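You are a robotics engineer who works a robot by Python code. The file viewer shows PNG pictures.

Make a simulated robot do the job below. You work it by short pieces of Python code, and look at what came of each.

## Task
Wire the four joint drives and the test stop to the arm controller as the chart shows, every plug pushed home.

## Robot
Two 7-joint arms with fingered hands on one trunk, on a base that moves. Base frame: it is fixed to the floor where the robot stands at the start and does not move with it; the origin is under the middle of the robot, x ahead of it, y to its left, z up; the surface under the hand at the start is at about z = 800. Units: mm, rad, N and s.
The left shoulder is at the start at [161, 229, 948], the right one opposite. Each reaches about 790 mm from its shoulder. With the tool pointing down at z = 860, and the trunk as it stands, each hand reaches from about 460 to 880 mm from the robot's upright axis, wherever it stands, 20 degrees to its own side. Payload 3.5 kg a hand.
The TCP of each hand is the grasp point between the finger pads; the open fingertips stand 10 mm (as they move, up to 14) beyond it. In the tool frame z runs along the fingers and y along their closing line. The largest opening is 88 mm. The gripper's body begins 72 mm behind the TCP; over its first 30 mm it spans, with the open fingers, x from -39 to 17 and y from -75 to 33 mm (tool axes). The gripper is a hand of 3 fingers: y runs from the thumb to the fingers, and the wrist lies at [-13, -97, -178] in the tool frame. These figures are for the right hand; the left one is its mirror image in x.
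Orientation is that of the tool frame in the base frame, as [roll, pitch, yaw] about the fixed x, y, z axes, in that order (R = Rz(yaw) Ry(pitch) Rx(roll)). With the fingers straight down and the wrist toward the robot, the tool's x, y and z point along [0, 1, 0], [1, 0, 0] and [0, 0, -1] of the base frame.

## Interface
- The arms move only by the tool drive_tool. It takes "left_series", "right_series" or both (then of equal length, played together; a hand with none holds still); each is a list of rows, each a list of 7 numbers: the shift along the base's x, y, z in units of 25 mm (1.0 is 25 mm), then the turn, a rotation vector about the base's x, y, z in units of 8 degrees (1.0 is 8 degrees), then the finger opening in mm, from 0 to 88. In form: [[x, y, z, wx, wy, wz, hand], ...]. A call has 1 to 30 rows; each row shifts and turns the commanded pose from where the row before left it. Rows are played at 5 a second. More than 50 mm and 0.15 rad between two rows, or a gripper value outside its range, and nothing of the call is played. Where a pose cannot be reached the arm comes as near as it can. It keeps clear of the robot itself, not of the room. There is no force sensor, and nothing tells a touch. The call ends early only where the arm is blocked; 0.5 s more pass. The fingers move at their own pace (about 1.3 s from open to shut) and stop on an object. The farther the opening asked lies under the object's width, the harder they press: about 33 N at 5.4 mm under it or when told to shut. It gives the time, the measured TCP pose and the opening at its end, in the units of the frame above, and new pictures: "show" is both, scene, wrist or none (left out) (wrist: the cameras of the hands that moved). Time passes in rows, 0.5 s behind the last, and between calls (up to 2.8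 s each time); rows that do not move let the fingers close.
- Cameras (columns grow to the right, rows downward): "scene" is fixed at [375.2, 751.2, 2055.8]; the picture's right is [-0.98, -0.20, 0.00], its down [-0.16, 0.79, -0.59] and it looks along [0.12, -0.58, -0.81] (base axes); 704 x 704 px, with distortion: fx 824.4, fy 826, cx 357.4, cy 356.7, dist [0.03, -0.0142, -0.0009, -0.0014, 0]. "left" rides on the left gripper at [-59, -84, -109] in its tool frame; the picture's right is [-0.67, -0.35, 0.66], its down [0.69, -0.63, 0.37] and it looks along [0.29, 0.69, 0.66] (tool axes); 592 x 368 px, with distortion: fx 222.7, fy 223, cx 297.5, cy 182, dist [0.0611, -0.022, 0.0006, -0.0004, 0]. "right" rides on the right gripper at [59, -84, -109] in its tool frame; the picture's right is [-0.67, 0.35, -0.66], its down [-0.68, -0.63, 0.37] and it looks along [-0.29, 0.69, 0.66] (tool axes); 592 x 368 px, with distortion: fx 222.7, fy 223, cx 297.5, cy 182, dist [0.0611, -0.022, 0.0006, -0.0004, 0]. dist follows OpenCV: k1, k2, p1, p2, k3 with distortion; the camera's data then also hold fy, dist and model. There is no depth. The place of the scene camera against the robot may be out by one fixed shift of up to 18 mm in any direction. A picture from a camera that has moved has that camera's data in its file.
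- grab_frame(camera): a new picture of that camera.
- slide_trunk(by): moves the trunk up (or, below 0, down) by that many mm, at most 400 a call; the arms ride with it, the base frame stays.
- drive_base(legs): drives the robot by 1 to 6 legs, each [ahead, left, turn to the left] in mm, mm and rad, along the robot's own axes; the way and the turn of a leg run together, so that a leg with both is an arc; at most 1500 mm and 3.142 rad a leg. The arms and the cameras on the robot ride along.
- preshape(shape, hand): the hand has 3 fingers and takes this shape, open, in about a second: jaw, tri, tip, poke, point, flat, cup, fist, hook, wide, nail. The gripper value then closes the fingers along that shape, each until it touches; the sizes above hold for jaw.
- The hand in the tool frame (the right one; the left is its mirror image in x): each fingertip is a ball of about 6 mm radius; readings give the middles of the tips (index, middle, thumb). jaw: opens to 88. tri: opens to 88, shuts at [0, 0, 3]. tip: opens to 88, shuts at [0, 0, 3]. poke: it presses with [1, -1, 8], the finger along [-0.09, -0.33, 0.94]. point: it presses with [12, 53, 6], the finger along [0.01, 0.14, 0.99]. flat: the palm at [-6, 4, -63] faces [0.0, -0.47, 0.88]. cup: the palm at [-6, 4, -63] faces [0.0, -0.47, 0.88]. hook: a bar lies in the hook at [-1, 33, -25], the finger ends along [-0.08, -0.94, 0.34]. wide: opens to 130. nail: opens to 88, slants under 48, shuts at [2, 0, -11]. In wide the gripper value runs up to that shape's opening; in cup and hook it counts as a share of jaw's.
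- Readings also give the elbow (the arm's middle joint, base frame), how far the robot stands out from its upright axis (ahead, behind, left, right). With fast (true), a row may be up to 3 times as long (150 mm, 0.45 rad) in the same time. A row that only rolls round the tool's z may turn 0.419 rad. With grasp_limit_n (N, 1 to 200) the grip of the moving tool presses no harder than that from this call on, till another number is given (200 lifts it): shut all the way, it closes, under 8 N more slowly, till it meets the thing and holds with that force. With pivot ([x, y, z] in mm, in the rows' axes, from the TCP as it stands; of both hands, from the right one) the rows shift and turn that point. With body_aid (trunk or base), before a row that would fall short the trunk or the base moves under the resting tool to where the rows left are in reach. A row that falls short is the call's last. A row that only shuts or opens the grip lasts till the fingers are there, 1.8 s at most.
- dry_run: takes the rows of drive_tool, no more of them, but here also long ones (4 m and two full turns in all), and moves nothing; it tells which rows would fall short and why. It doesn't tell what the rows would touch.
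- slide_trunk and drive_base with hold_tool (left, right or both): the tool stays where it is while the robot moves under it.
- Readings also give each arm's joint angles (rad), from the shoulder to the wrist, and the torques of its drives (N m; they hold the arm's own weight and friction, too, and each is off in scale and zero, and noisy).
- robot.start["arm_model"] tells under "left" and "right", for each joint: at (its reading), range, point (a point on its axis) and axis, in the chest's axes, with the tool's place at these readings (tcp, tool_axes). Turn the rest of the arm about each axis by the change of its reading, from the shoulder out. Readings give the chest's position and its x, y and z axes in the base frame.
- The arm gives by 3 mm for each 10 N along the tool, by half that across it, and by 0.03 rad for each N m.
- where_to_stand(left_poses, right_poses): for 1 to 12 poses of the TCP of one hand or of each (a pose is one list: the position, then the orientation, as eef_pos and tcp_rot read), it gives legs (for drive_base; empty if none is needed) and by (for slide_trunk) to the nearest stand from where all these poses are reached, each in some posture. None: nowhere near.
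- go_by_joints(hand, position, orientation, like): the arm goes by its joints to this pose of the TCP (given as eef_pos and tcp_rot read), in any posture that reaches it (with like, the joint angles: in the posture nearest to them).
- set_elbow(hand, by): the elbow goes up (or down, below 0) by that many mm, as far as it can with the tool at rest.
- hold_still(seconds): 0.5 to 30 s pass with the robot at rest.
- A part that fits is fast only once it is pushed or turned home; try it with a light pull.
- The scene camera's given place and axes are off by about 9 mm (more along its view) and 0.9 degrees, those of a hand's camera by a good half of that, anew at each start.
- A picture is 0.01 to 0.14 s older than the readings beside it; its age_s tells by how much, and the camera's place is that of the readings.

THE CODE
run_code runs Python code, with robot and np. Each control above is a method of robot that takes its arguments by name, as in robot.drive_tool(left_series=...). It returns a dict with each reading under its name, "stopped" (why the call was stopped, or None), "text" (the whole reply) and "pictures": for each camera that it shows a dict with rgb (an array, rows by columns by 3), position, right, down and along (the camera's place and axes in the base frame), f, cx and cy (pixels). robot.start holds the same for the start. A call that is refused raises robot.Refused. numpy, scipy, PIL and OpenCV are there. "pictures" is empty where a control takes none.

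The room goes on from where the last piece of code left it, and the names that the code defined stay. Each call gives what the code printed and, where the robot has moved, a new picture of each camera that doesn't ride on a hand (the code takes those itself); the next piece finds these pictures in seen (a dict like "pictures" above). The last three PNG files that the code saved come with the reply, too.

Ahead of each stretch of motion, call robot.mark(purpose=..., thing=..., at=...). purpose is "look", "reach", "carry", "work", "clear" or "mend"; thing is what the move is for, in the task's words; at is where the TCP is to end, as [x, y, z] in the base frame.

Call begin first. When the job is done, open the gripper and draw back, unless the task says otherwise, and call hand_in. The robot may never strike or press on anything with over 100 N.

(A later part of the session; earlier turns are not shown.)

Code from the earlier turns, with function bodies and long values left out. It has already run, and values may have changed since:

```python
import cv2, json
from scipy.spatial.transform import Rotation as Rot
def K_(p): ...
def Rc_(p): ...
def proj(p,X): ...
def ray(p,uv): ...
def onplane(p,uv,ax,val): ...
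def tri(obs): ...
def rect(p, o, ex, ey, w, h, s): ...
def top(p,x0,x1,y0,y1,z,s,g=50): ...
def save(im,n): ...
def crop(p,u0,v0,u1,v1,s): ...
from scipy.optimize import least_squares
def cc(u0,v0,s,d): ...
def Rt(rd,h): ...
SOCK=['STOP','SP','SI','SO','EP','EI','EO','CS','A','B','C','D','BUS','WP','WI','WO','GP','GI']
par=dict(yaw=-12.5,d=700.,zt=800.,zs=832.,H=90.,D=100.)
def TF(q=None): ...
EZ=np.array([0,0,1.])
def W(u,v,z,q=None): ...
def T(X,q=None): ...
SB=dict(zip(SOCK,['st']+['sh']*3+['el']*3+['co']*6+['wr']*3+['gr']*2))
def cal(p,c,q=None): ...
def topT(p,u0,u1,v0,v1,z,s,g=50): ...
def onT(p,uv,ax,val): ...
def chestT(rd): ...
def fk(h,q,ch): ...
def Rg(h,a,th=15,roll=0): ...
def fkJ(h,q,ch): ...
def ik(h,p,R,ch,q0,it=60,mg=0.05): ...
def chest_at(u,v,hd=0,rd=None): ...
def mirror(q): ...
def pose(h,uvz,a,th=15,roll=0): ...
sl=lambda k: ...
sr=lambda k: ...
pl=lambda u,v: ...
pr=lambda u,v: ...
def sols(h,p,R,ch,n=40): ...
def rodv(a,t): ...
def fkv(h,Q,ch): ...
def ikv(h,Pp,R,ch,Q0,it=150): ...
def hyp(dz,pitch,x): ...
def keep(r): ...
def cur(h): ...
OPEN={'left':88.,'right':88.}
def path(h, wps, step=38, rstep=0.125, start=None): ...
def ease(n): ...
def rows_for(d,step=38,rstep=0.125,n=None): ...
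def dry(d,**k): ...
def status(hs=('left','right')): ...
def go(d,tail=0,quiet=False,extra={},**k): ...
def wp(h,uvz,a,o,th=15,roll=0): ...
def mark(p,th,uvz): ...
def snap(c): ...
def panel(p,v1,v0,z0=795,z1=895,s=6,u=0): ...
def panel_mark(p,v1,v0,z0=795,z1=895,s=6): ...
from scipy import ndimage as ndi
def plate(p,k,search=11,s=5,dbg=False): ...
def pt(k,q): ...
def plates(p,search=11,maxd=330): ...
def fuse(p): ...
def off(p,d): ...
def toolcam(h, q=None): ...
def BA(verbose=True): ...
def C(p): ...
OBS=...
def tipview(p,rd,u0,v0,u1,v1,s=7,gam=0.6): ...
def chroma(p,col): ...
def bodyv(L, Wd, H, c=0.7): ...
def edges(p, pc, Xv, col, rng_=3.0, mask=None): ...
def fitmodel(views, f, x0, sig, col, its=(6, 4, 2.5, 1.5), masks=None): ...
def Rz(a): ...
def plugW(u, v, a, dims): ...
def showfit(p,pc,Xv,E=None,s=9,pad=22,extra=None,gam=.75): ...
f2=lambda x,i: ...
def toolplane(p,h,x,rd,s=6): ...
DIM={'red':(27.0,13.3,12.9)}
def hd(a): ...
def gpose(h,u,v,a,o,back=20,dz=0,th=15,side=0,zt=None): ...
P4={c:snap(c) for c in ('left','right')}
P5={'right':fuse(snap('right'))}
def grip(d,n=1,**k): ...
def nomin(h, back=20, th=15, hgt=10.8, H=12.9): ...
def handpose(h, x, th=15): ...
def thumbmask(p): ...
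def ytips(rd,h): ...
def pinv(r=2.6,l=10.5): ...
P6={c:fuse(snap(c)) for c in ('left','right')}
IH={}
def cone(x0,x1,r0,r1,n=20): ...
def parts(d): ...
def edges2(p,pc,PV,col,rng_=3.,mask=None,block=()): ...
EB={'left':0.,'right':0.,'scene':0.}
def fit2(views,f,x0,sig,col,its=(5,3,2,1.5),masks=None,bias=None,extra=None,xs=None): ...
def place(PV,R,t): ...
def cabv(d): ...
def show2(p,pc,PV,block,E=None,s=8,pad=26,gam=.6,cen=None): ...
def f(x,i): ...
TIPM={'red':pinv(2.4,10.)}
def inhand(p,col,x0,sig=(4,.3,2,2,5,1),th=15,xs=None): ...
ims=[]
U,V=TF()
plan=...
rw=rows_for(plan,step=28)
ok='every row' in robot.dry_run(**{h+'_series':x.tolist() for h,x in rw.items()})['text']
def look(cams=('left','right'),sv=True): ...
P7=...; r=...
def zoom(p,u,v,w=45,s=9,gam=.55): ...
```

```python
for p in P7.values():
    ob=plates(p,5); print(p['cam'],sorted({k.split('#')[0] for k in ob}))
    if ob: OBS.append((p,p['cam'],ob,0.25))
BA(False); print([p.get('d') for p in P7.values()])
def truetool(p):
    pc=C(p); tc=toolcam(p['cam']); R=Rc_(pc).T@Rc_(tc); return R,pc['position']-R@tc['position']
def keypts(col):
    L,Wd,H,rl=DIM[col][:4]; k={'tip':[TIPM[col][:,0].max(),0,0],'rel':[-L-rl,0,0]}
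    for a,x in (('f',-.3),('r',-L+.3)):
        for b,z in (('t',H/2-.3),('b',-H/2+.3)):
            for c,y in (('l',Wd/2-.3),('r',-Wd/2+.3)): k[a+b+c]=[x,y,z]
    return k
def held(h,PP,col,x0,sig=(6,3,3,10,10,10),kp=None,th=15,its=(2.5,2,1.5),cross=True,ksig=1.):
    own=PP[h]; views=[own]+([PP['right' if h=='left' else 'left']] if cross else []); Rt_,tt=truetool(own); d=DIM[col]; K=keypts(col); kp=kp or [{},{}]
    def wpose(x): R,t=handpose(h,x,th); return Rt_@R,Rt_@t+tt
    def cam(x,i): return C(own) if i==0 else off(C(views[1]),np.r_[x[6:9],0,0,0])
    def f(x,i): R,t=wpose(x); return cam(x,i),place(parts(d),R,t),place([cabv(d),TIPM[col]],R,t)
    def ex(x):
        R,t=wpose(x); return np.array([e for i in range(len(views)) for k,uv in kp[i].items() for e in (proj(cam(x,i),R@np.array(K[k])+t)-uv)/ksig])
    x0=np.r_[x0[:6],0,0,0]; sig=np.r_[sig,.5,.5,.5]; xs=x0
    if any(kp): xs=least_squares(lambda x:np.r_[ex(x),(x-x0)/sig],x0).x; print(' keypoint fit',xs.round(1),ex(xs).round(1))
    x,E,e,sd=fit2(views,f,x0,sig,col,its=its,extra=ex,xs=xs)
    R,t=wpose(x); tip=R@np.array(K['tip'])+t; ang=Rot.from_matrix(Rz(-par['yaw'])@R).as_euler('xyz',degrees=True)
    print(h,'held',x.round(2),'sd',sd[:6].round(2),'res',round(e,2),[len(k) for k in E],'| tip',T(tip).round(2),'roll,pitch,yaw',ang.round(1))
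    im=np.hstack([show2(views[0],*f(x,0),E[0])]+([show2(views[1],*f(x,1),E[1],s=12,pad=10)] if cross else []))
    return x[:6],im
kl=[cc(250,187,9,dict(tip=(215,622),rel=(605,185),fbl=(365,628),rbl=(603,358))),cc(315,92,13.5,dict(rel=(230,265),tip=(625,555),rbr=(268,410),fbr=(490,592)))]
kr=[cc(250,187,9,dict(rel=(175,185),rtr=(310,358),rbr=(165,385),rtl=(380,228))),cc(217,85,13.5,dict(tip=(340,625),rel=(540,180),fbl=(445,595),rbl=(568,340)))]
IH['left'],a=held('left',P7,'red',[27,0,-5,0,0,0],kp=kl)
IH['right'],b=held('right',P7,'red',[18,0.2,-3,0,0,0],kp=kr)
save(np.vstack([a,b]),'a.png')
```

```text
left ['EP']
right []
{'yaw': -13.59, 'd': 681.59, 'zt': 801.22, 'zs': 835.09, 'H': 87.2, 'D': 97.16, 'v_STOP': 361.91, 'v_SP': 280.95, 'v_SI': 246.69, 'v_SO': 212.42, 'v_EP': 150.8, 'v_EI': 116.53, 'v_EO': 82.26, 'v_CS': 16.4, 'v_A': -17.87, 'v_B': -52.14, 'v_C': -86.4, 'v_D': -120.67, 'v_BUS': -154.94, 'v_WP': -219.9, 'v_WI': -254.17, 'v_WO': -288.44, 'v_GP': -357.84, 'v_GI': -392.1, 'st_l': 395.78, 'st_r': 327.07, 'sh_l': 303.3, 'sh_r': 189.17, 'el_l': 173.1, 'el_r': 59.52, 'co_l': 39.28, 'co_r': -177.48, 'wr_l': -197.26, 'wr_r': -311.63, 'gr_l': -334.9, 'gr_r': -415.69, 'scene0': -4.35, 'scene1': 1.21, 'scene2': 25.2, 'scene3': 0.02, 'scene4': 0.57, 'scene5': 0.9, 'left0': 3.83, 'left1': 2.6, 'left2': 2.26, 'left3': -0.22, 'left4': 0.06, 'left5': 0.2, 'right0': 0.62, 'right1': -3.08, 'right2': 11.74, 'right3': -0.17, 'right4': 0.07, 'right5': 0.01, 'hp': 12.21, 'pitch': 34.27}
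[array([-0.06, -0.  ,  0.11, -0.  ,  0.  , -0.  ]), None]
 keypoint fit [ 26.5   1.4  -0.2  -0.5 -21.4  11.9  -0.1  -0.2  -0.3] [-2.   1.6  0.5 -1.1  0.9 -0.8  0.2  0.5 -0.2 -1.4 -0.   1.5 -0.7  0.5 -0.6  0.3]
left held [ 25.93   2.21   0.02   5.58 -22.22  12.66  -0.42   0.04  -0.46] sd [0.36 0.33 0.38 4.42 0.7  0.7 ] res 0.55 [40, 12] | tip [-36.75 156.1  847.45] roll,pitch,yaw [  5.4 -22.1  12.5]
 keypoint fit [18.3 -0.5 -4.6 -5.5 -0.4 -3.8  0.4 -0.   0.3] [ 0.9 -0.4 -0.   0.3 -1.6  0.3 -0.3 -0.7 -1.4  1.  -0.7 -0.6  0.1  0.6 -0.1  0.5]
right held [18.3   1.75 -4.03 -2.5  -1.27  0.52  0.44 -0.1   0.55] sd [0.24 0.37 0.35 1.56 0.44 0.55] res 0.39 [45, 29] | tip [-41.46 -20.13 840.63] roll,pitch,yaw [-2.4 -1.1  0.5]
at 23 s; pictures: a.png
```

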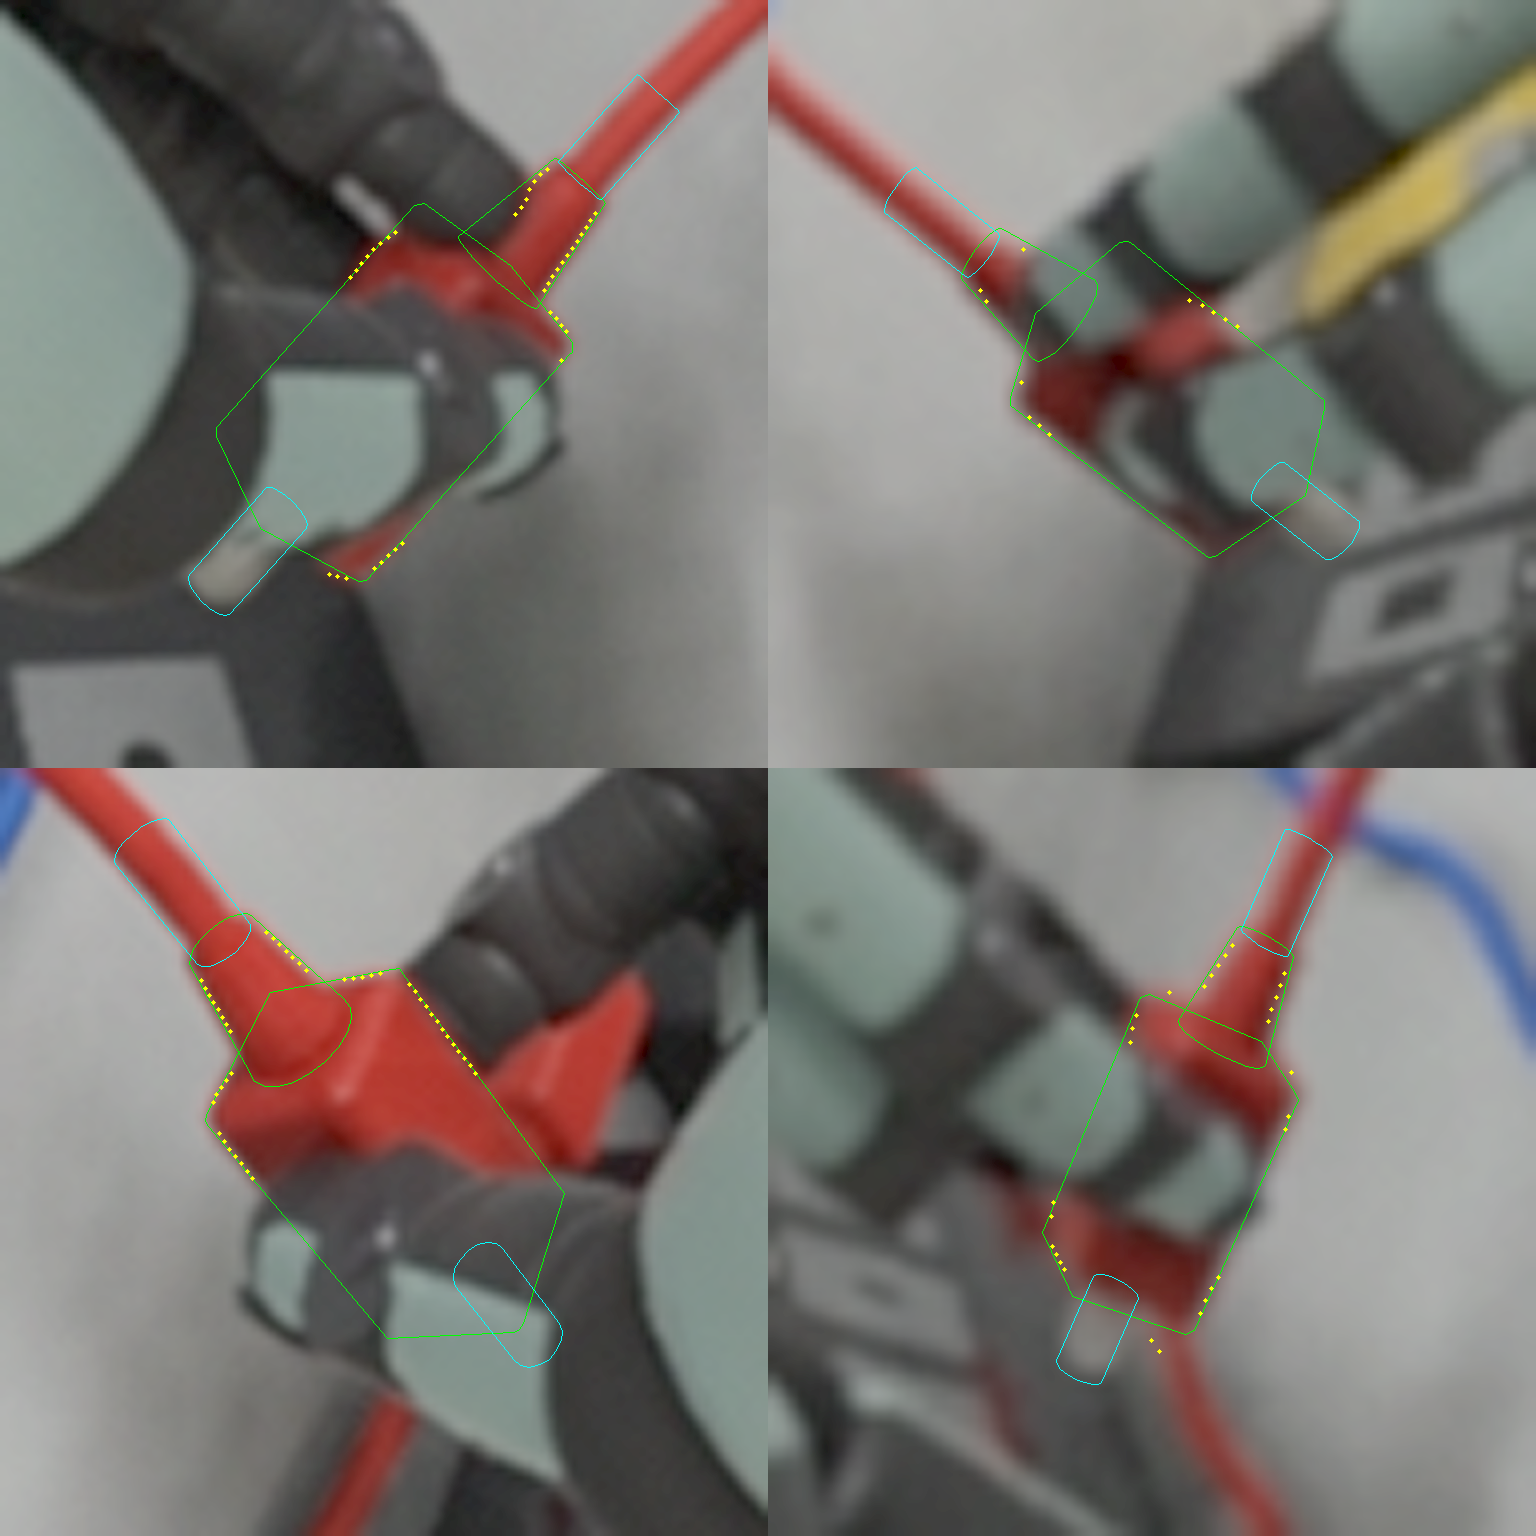

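```python
save(np.vstack([(255*(panel_mark(P7['right'],60,-100,805,880,8)/255.)**.6).astype(np.uint8),(255*(panel_mark(P7['left'],240,80,805,880,8)/255.)**.6).astype(np.uint8)]),'a.png')
p=P7['right']; R,t=Rt(p['rd'],'right'); print((p['raw'][0]-t)@R, T(truetool(p)[1]), T(t))
p=P7['left']; R,t=Rt(p['rd'],'left'); print((p['raw'][0]-t)@R, T(truetool(p)[1]), T(t))
```

```text
[  58.65  -84.6  -108.78] [-69.74 -21.97 844.52] [-69.34 -21.28 844.1 ]
[ -58.76  -84.49 -109.36] [-71.73 151.99 843.73] [-70.82 151.2  843.8 ]
at 23 s; pictures: a.png
```

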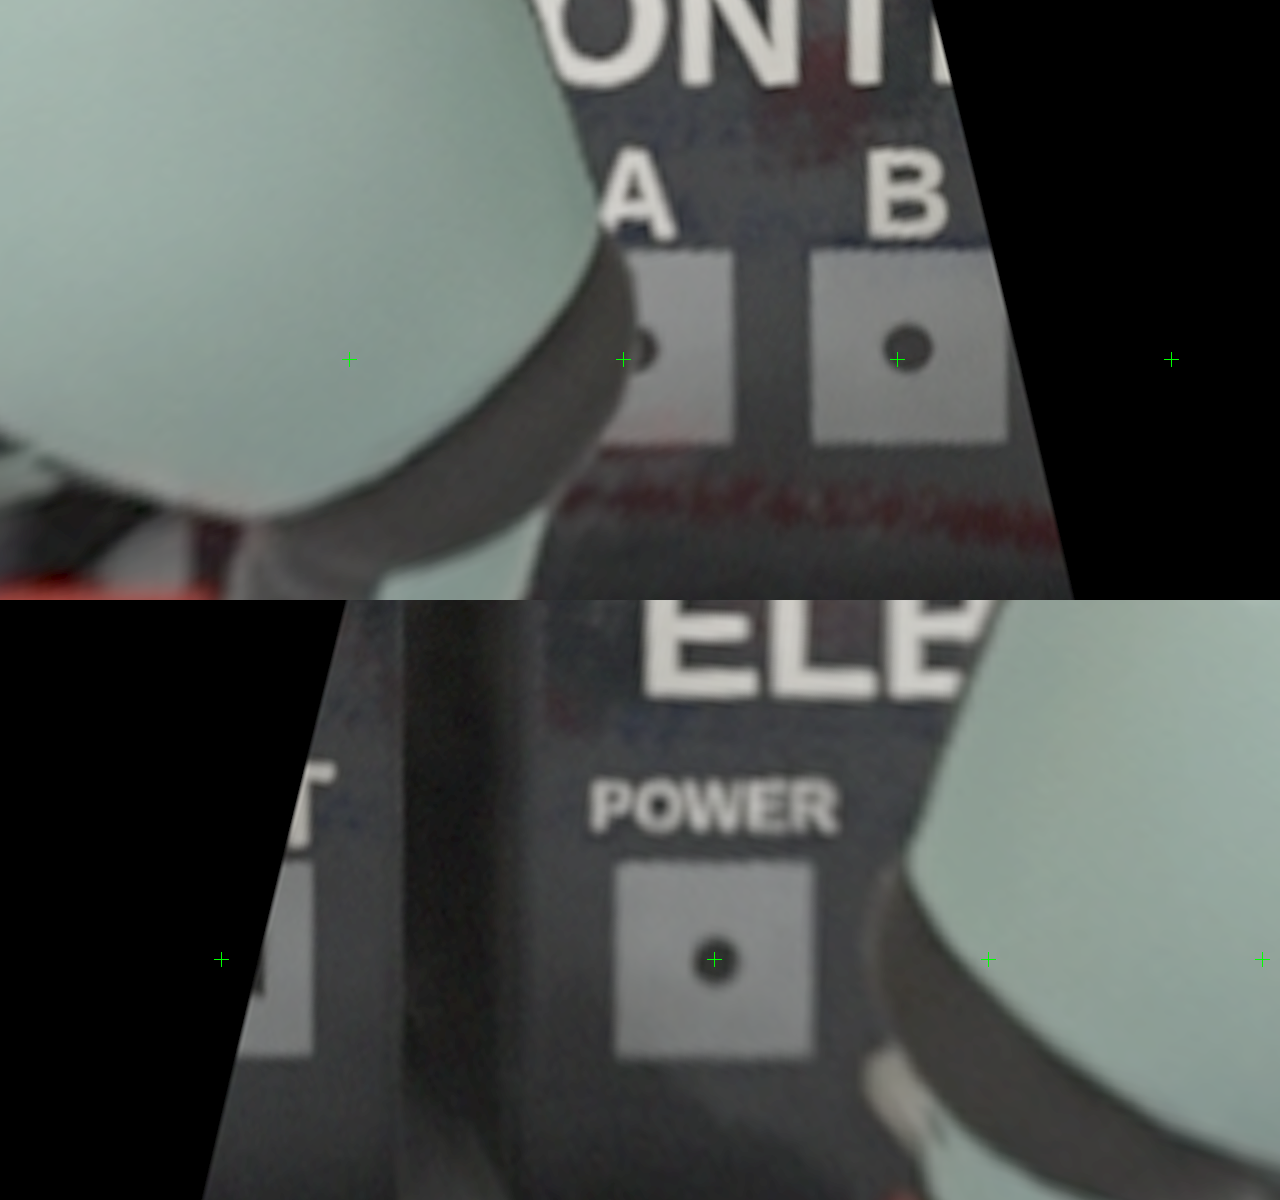

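```python
BLUE=('SI','SO','EI','EO','BUS','WI','WO','GI')
def plate_edges(p,pc,k,rg):
    U,V=TF(); v=par['v_'+k]; z=par['zs']; hp=par['hp']; u=par[SB[k]+'_u']; a=p['rgb'].astype(np.float32)
    g=a.mean(2) if k!='STOP' else a[...,2]; sat=a.max(2)-a.min(2); out=[]
    ds=np.linspace(-rg-1.5,rg+1.5,int((2*rg+3)*8)+1); dd=ds[1]-ds[0]; m=int(round(1.4/dd))
    for e,(nv,nz) in enumerate(((1,0),(0,1),(-1,0),(0,-1))):
        for t in np.linspace(-10.5,10.5,15):
            X=W(u,v+nv*hp+nz*t,z+nz*hp+nv*t); n3=V*nv+EZ*nz; xs=proj(pc,X+ds[:,None]*n3)
            if xs.min()<0 or xs[:,0].max()>a.shape[1]-1 or xs[:,1].max()>a.shape[0]-1: continue
            pr=ndi.map_coordinates(g,[xs[:,1],xs[:,0]],order=3,prefilter=False); gr=-np.gradient(pr); i=gr[m:-m].argmax()+m
            hi,lo=pr[i-m],pr[i+m]; s1,s2=ndi.map_coordinates(sat,[xs[[i-m,i+m],1],xs[[i-m,i+m],0]],order=1)
            if hi<1.45*lo or hi-lo<14 or s1>0.22*hi+(25 if k=='STOP' else 4) or (k!='STOP' and s2>22): continue
            w=np.clip(gr-.35*gr[i],0,None)*(abs(ds-ds[i])<1.6); d=(w*ds).sum()/w.sum()
            y=proj(pc,X+d*n3); tg=proj(pc,X+V*nz+EZ*nv)-proj(pc,X); n=np.array([tg[1],-tg[0]])/np.linalg.norm(tg)
            out.append((X,y,n,k,e,t))
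    return out
def refine(p,maxd=260,verbose=True,s_t=.9):
    p.pop('d',None); p0=cal(p,p['cam']); d=np.zeros(6)
    ks=[k for k in SOCK if np.linalg.norm(pt(k,par)-p0['position'])<maxd and -40<proj(p0,pt(k,par))[0]<630 and -40<proj(p0,pt(k,par))[1]<410 and abs((pt(k,par)-p0['position'])@U)>0.3*np.linalg.norm(pt(k,par)-p0['position'])]
    for rg,cs in ((3,1.5),(2,.6),(1.2,.3)):
        E=[e for k in ks for e in plate_edges(p,off(p0,d),k,rg)]
        # keep only edges that are found along a good stretch
        cnt={}
        for e in E: cnt[e[3:5]]=cnt.get(e[3:5],0)+1
        E=[e for e in E if cnt[e[3:5]]>=5]
        if len(E)<10: print(p['cam'],'no plates'); return None
        X=np.array([e[0] for e in E]); y=np.array([e[1] for e in E]); n=np.array([e[2] for e in E])
        raw=lambda d:((proj(off(p0,d),X)-y)*n).sum(1)
        s=least_squares(lambda d:np.r_[np.sign(raw(d))*np.sqrt(np.log1p((raw(d)/cs)**2))*cs/.5,d[:3]/s_t,d[3:]/.1],d); d=s.x
    p['d']=d; p['E']=[e for e,r_ in zip(E,raw(d)) if abs(r_)<.6]
    if verbose: print(p['cam'],'refined',(T(d[:3]+W(0,0,0))).round(2),d[3:].round(2),'n',len(p['E']),'/',len(E),sorted({e[3] for e in p['E']}),'res',np.median(abs(raw(d))).round(2))
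    return d
for p in P7.values(): refine(p)
IH['right'],b=held('right',P7,'red',[18,0.2,-3,0,0,0],kp=kr)
save(b,'a.png')
x,im=inhand(P7['right'],'red',[18,-0.2,-3,0,0,0])
```

```text
left refined [ 1.43 -1.1  -0.84] [-0.03  0.04  0.04] n 80 / 80 ['EP', 'SO'] res 0.27
right refined [-1.36  0.75 -0.52] [0.04 0.06 0.03] n 80 / 85 ['A', 'B', 'CS'] res 0.13
 keypoint fit [19.2  0.2 -4.4 -3.4 -2.  -3.7 -0.1  0.1 -0.1] [ 1.2 -0.1 -0.1  0.5 -0.9  0.3  0.1 -0.5 -1.3  0.5  0.6 -1.1  0.3  0.3  0.8  0.2]
right held [18.63  1.92 -4.1  -2.25 -1.92  0.16 -0.77  0.07 -0.29] sd [0.24 0.37 0.35 1.53 0.46 0.54] res 0.31 [46, 29] | tip [-42.63 -19.18 840.04] roll,pitch,yaw [-2.1 -1.7  0.2]
right in hand [17.18  0.   -2.3  -1.23 -1.84 -0.45] sd [0.38 0.29 0.39 1.63 1.34 0.89] res 0.2 41
at 23 s; pictures: a.png
```

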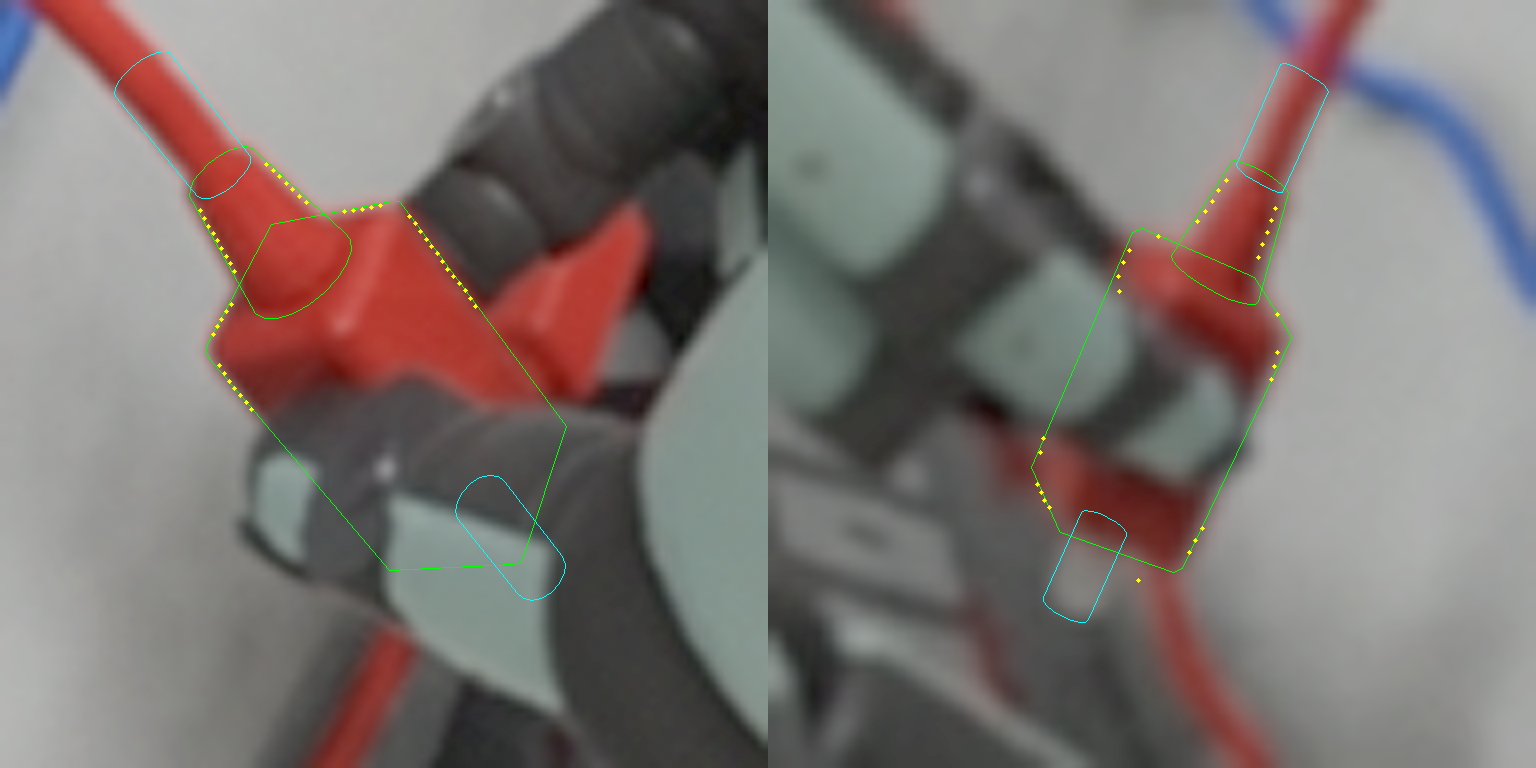

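```python
def held(h,PP,col,x0,sig=(3,.4,3,3,5,3),kp=None,th=15,its=(2.5,2,1.5),cross=True,ksig=1.,cs_=.5,masks=None):
    own=PP[h]; views=[own]+([PP['right' if h=='left' else 'left']] if cross else []); Rt_,tt=truetool(own); d=DIM[col]; K=keypts(col); kp=kp or [{},{}]
    def wpose(x): R,t=handpose(h,x,th); return Rt_@R,Rt_@t+tt
    def cam(x,i): return C(own) if i==0 else off(C(views[1]),np.r_[x[6:9],0,0,0])
    def f(x,i): R,t=wpose(x); return cam(x,i),place(parts(d),R,t),place([cabv(d),TIPM[col]],R,t)
    def ex(x):
        R,t=wpose(x); return np.array([e for i in range(len(views)) for k,uv in kp[i].items() for e in (proj(cam(x,i),R@np.array(K[k])+t)-uv)/ksig])
    x0=np.r_[x0[:6],0,0,0,-.25,-.25]; sig=np.r_[sig,cs_,cs_,cs_,.3,.3]; xs=x0
    if any(kp): xs=least_squares(lambda x:np.r_[ex(x),(x-x0)/sig],x0).x
    x,E,e,sd=fit2(views,f,x0,sig,col,its=its,extra=ex,xs=xs,bias=lambda x,i:x[9+i],masks=[thumbmask2(own),None])
    R,t=wpose(x); tip=R@np.array(K['tip'])+t; ang=Rot.from_matrix(Rz(-par['yaw'])@R).as_euler('xyz',degrees=True)
    print(h,'held',x.round(2),'sd',sd[:6].round(2),'res',round(e,2),[len(k) for k in E],'| tip',T(tip).round(2),'rpy',ang.round(1))
    ims=[show2(views[0],*f(x,0),E[0])]+([show2(views[1],*f(x,1),E[1],s=12,pad=10)] if cross else [])
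    for i,(im,s,pad) in enumerate(zip(ims,(8,12),(26,10))):
        pc=cam(x,i); c=proj(pc,f(x,i)[1][0]).mean(0); o=np.maximum((c-pad-22).astype(int),0)
        for k in SOCK:
            for poly in sockpoly(k):
                w=proj(pc,poly)
                if np.abs(w-c).max()<150: cv2.polylines(im,[np.round((w-o+.5)*s-.5).astype(np.int32)],True,(255,0,255),1)
    return x[:6],np.hstack(ims)
def sockpoly(k):
    v=par['v_'+k]; z=par['zs']; hp=par['hp']; a=np.linspace(0,2*np.pi,24,endpoint=False)
    sq=lambda w,h_:np.array([W(0,v+i*w,z+j*h_) for i,j in ((1,1),(-1,1),(-1,-1),(1,-1))])
    return [sq(hp,hp), sq(6.4,4.3) if k in BLUE else np.array([W(0,v+3.1*np.cos(t),z+3.1*np.sin(t)) for t in a])]
def thumbmask2(p):
    h=p['cam']; tc=toolcam(h); t=np.array(p['rd'][h+'_fingertips'][2]); uv=proj(tc,t); r_=222.7*6.4/np.linalg.norm(t-tc['position']); s=1 if h=='right' else -1
    return lambda x: x[1]<uv[1]-r_-1.5 or (s*(x[0]-uv[0])<-r_-1.5 and x[1]<uv[1]-r_*.4) or x[1]>uv[1]+r_+9
def target(h,x,col,k,gap,th=15,keeproll=True):
    # true tool pose that puts the tip 'gap' before the socket, plug axis along U
    x=np.array(x); Rp,tp=handpose(h,x,th); Rw=Rz(par['yaw'])@Rot.from_euler('x',x[3] if keeproll else 0,degrees=True).as_matrix()
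    R=Rw@Rp.T; tip=np.array(keypts(col)['tip'])
    return R, W(-gap,par['v_'+k],par['zs'])-Rw@tip-R@tp
def rel(h,own,Rt_,pt_,o=None):
    # waypoint in reading terms for a wanted true pose
    R0,t0=truetool(own); Rr,tr=Rt(own['rd'],h); return (tr+(pt_-t0),Rt_@R0.T@Rr,OPEN[h] if o is None else o)
IH['right'],b=held('right',P7,'red',[18,-0.2,-3,0,0,0],kp=kr)
w=rel('right',P7['right'],*target('right',IH['right'],'red','A',4))
mark('carry','red cable',T(w[0]))
r=go({'right':[w]},step=10)
P8=look()
for p in P8.values(): refine(p)
IH['right'],b=held('right',P8,'red',IH['right']); save(b,'a.png'); print('socket',par['v_A'],par['zs'])
```

```text
right held [18.28  0.9  -3.4  -2.01 -2.35 -1.07 -1.14 -0.15  0.25 -0.2  -0.25] sd [0.27 0.29 0.35 1.51 0.52 0.54] res 0.42 [43, 29] | tip [-42.99 -20.42 840.81] rpy [-1.9 -2.1 -1.1]
right T [-31.9 -17.1 837.5] open 8.9 elbow [-286. -294.  990.] q [ 1.45  0.48 -0.85  1.06  1.87 -1.34 -0.59]
  err right [-1.7  2.2 -1.9] [-0.2  0.   0.2]
left refined [ 1.46 -1.08 -0.85] [-0.04  0.04  0.05] n 81 / 85 ['EI', 'EP', 'SO'] res 0.29
right refined [ 0.78  0.53 -0.1 ] [ 0.08  0.01 -0.18] n 128 / 140 ['A', 'B', 'CS', 'EI'] res 0.15
right held [17.61  0.99 -2.98 -2.65 -2.25 -0.05 -0.06 -0.04  0.08 -0.31 -0.3 ] sd [0.35 0.33 0.4  2.56 0.91 0.75] res 0.36 [48, 13] | tip [ -4.05 -15.73 834.46] rpy [-2.8  0.   1.1]
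socket -17.869242655080928 835.0866290335691
at 25 s; pictures: scene, left.png, right.png, a.png
```

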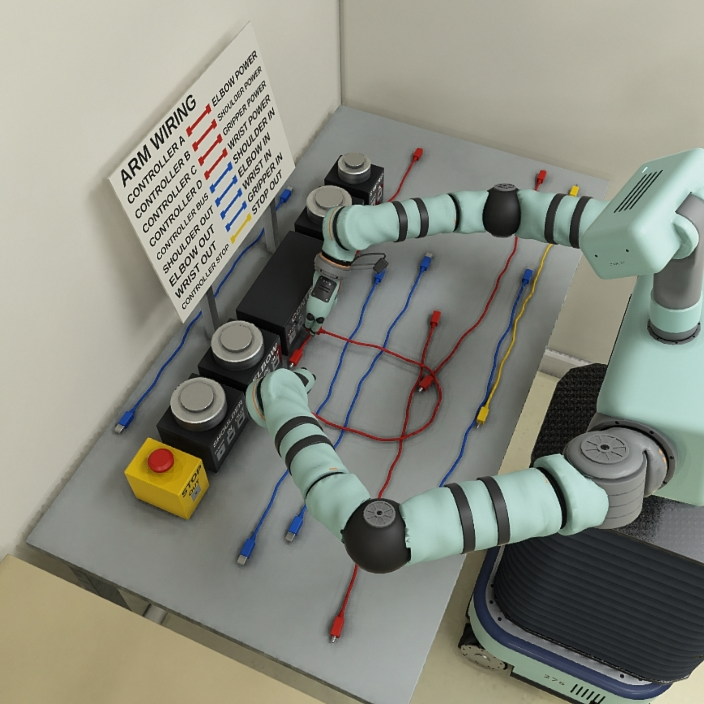

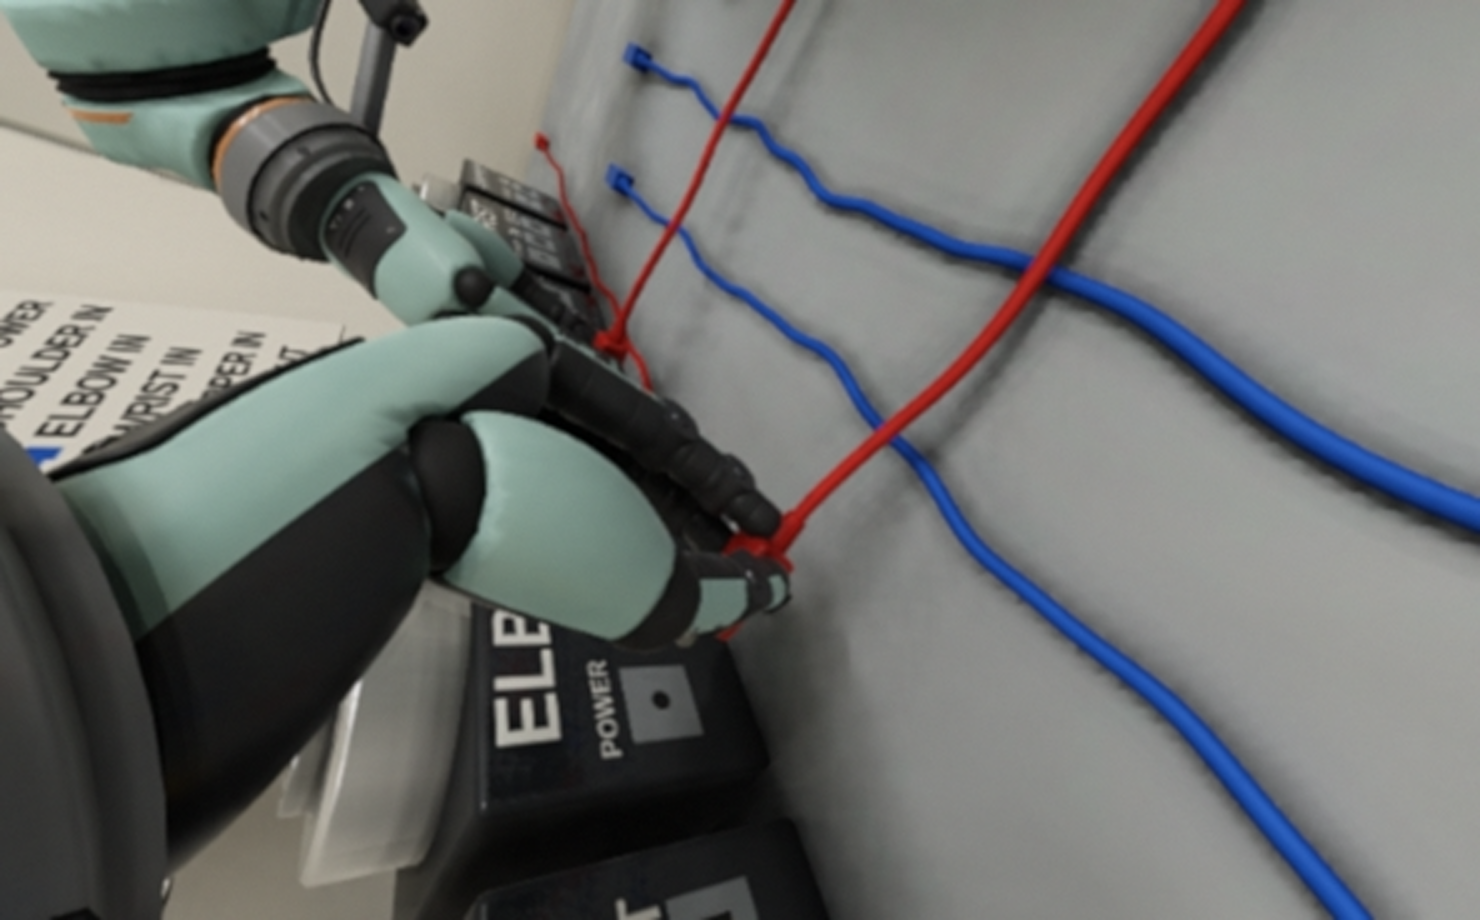

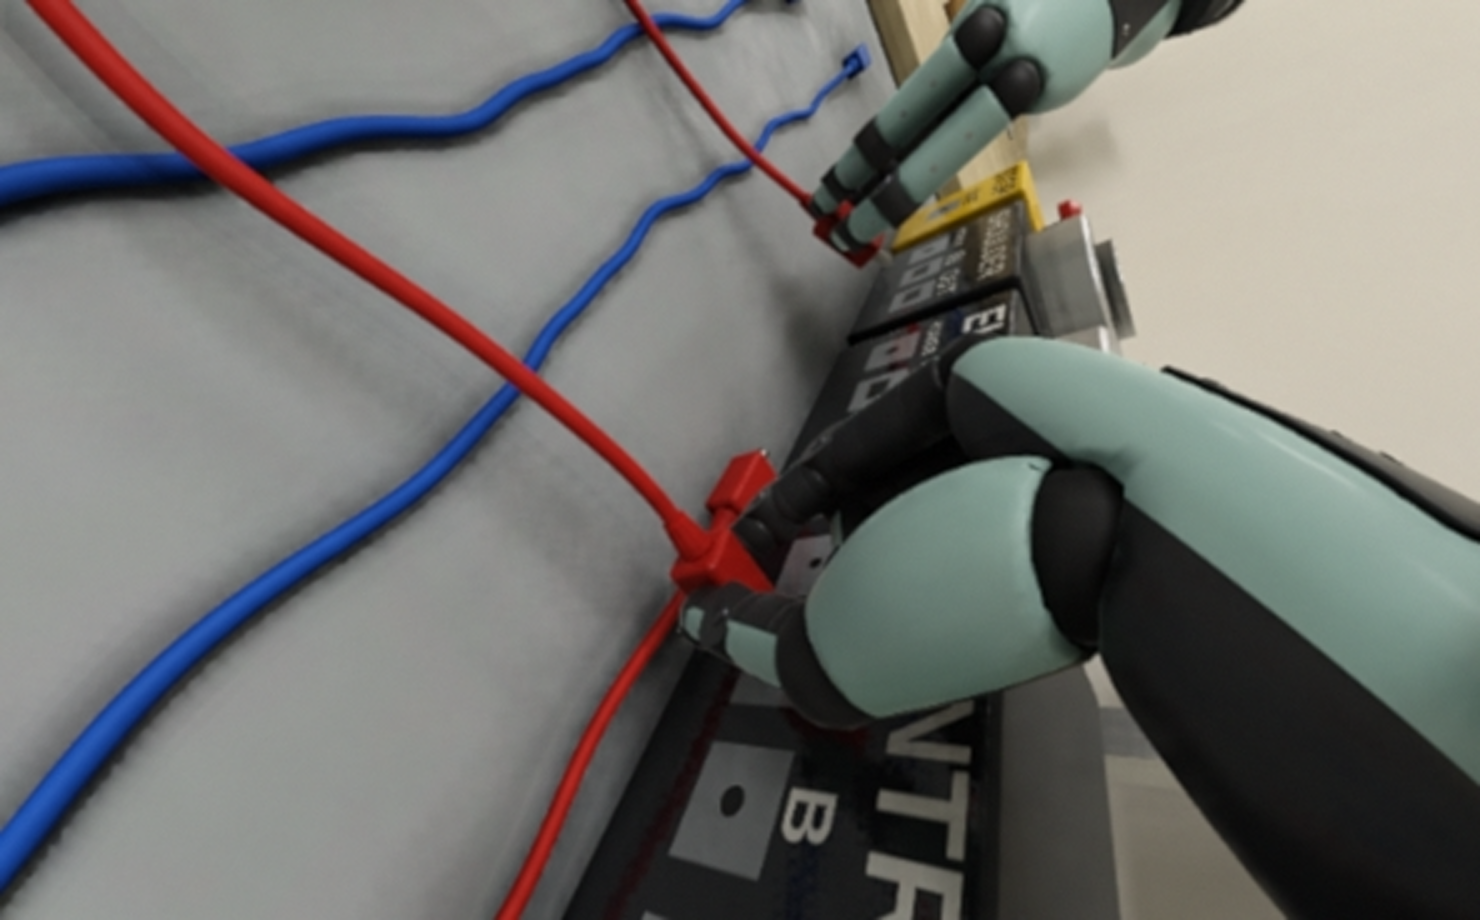

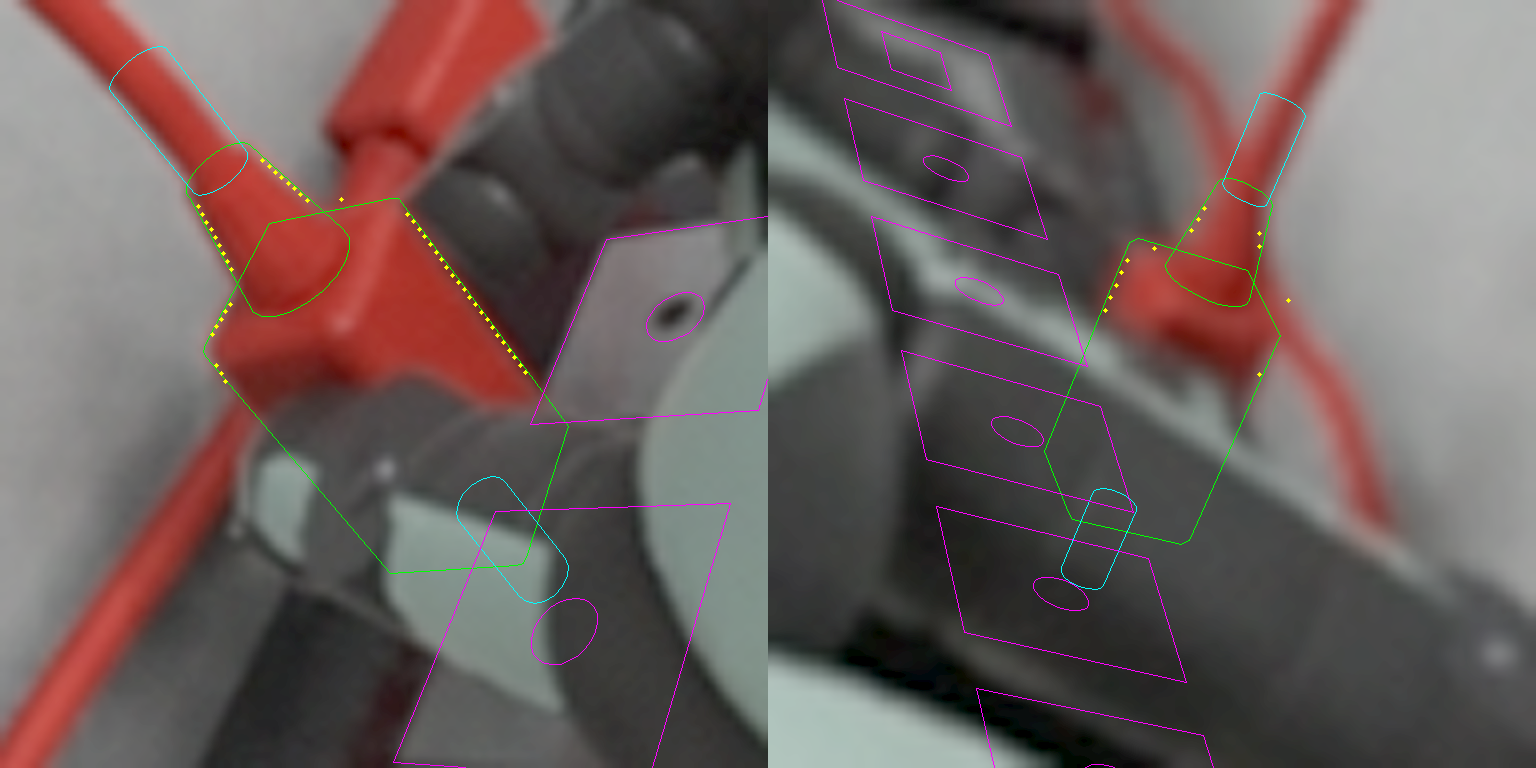

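```python
def nudge(d,n=None,tail=1,rot=None,**k):
    # d: {hand:(du,dv,dz)}
    U,V=TF(); n=n or max(1,int(np.ceil(max(np.linalg.norm(x) for x in d.values())/2.5))); ser={}
    for h,x in d.items():
        dp=(U*x[0]+V*x[1]+EZ*x[2])/25/n; w=np.zeros(3) if not rot or h not in rot else (U*rot[h][0]+V*rot[h][1]+EZ*rot[h][2])/8/n
        ser[h+'_series']=[[*map(float,dp),*map(float,w),OPEN[h]]]*n+[[0,0,0,0,0,0,OPEN[h]]]*tail
    b={h:T(cur(h)[1]) for h in d}; r=keep(robot.drive_tool(**ser,**k))
    for h in d: print(h,'asked',np.round(d[h],2),'read',(T(cur(h)[1])-b[h]).round(2),'open',r[h+'_gripper_width'],'tips',r[h+'_fingertips'][0],r[h+'_fingertips'][2],'tq',r[h+'_joint torques'])
    return r
def check(h,col,k,x0=None,sig=(3,.3,3,3,5,1),cross=False,name='a.png',th=15):
    PP=look(('left','right') if cross else (h,),sv=False)
    for p in PP.values(): refine(p,verbose=False)
    x0=np.array(IH[h] if x0 is None else x0,float).copy()
    x,im=held(h,PP,col,x0,sig=sig,cross=cross,th=th); print('   tcp',T(truetool(PP[h])[1]).round(2),'socket',round(par['v_'+k],2),round(par['zs'],2))
    if name: save(im,name)
    return PP,x,im
mark('work','red plug into CONTROLLER A',(-29,-18.5,838))
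print(T(truetool(P8['right'])[1]),P8['right']['rd']['right_joint torques'])
r=nudge({'right':(3,-1.7,0.15)})
IH['right']=np.array([17.5,0.5,-2.7,-2,-2.2,-0.3])
P9,x,im=check('right','red','A')
```

```text
[-31.5  -17.25 838.14] [21.33, 5.34, 6.11, 2.69, 0.17, 0.48, 0.07]
right asked [ 3.   -1.7   0.15] read [ 3.57 -2.84  1.1 ] open 8.9 tips [0.9, 9.9, 2.2] [0.9, -10.3, 0.9] tq [22.35, 4.61, 6.23, 2.75, 0.17, 0.4, 0.07]
right held [17.15  0.52 -2.38 -1.86 -2.61 -0.32 -0.    0.    0.   -0.42 -0.25] sd [0.5  0.29 0.4  2.86 1.21 0.91] res 0.07 [46] | tip [ -1.31 -19.15 835.24] rpy [-2.  -0.4  0.7]
   tcp [-28.34 -20.08 838.2 ] socket -17.87 835.09
at 25 s; pictures: scene, a.png
```

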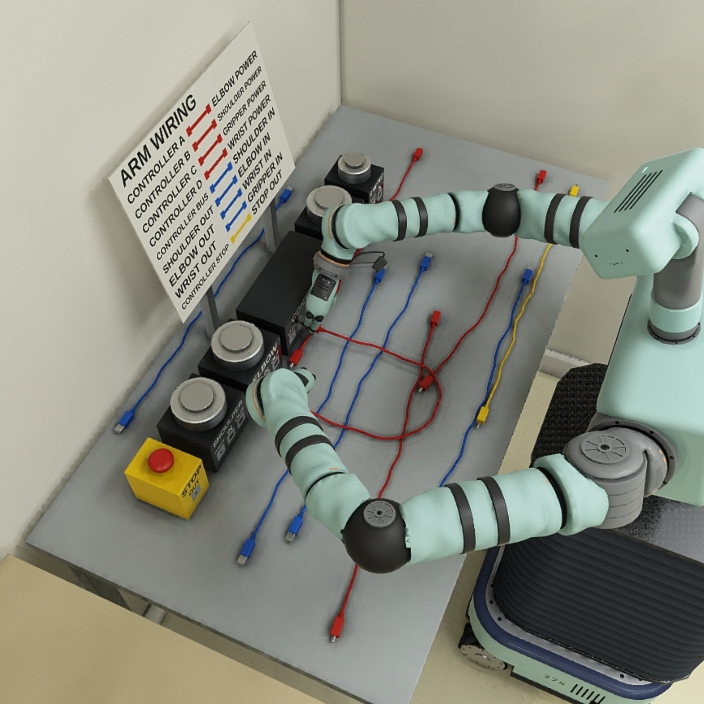

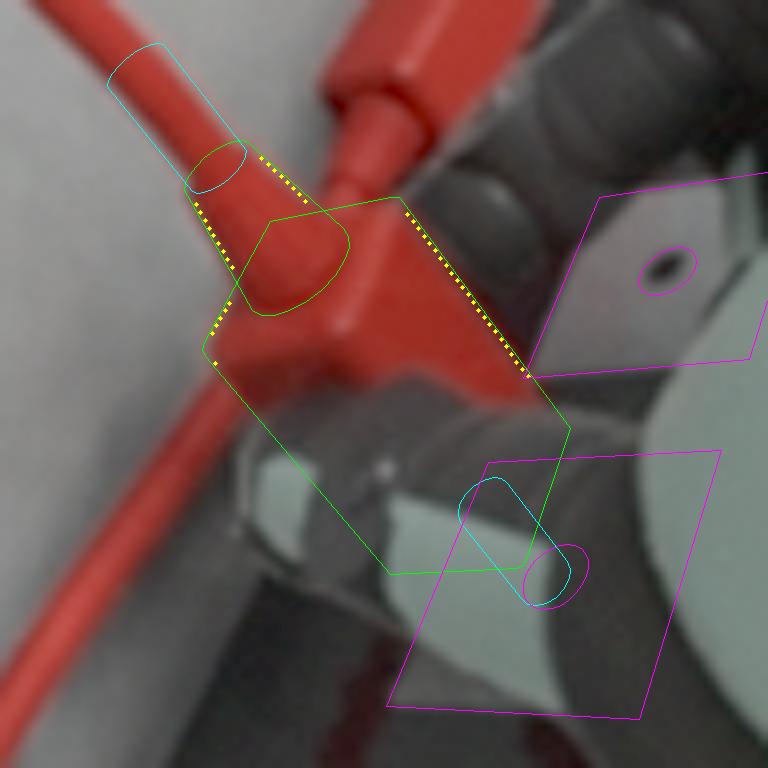

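```python
r=nudge({'right':(0.8,1.1,0)})
P10,x,im=check('right','red','A')
```

```text
right asked [0.8 1.1 0. ] read [1.42 2.2  1.  ] open 8.9 tips [0.9, 9.9, 2.2] [0.9, -10.3, 0.9] tq [22.41, 4.58, 6.3, 2.48, 0.2, 0.44, 0.05]
right held [17.15  0.53 -2.43 -1.61 -2.57 -0.4  -0.    0.    0.   -0.44 -0.25] sd [0.5  0.29 0.41 2.87 1.22 0.91] res 0.09 [45] | tip [ -0.94 -17.12 835.53] rpy [-1.8 -0.4  0.6]
   tcp [-27.98 -18.05 838.56] socket -17.87 835.09
at 26 s; pictures: scene, a.png
```

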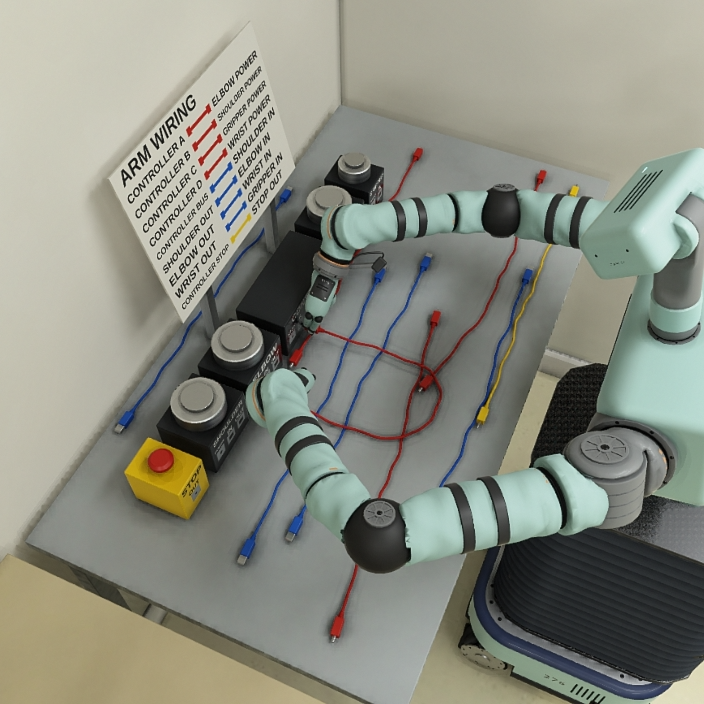

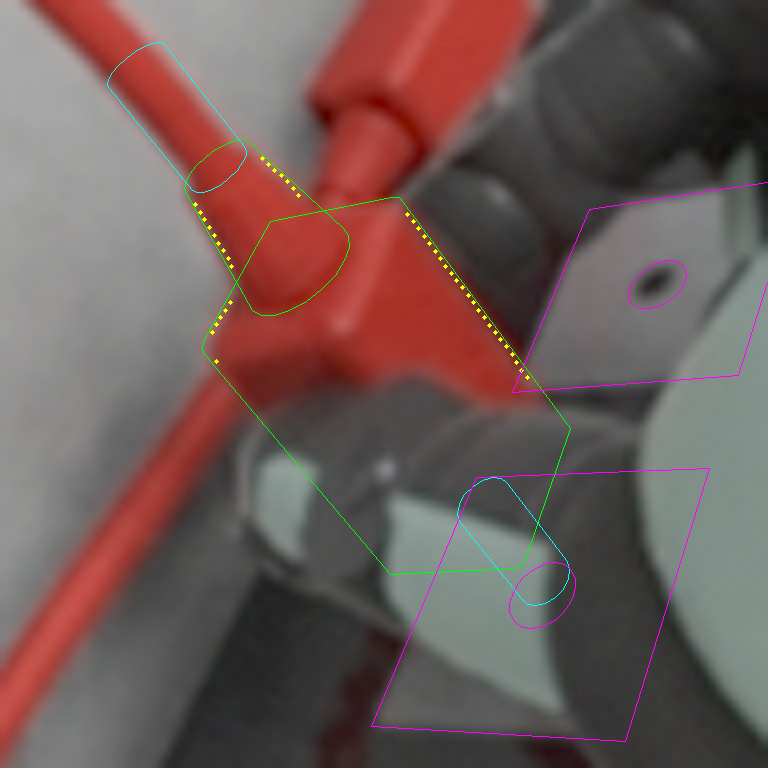

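```python
r=nudge({'right':(4,-0.3,-0.3)},n=3)
P11,x,im=check('right','red','A')
```

```text
right asked [ 4.  -0.3 -0.3] read [ 1.4  -0.69  0.1 ] open 8.9 tips [0.9, 9.9, 2.2] [0.9, -10.3, 0.9] tq [22.41, 5.47, 6.4, 1.82, -0.2, 0.64, -0.04]
right held [16.87  0.51 -2.66 -0.84 -2.85 -0.31  0.    0.    0.   -0.33 -0.25] sd [0.48 0.29 0.4  2.21 1.21 0.91] res 0.09 [45] | tip [  1.25 -17.32 835.23] rpy [-1.  -0.6  0.7]
   tcp [-25.49 -18.21 838.46] socket -17.87 835.09
at 27 s; pictures: scene, a.png
```

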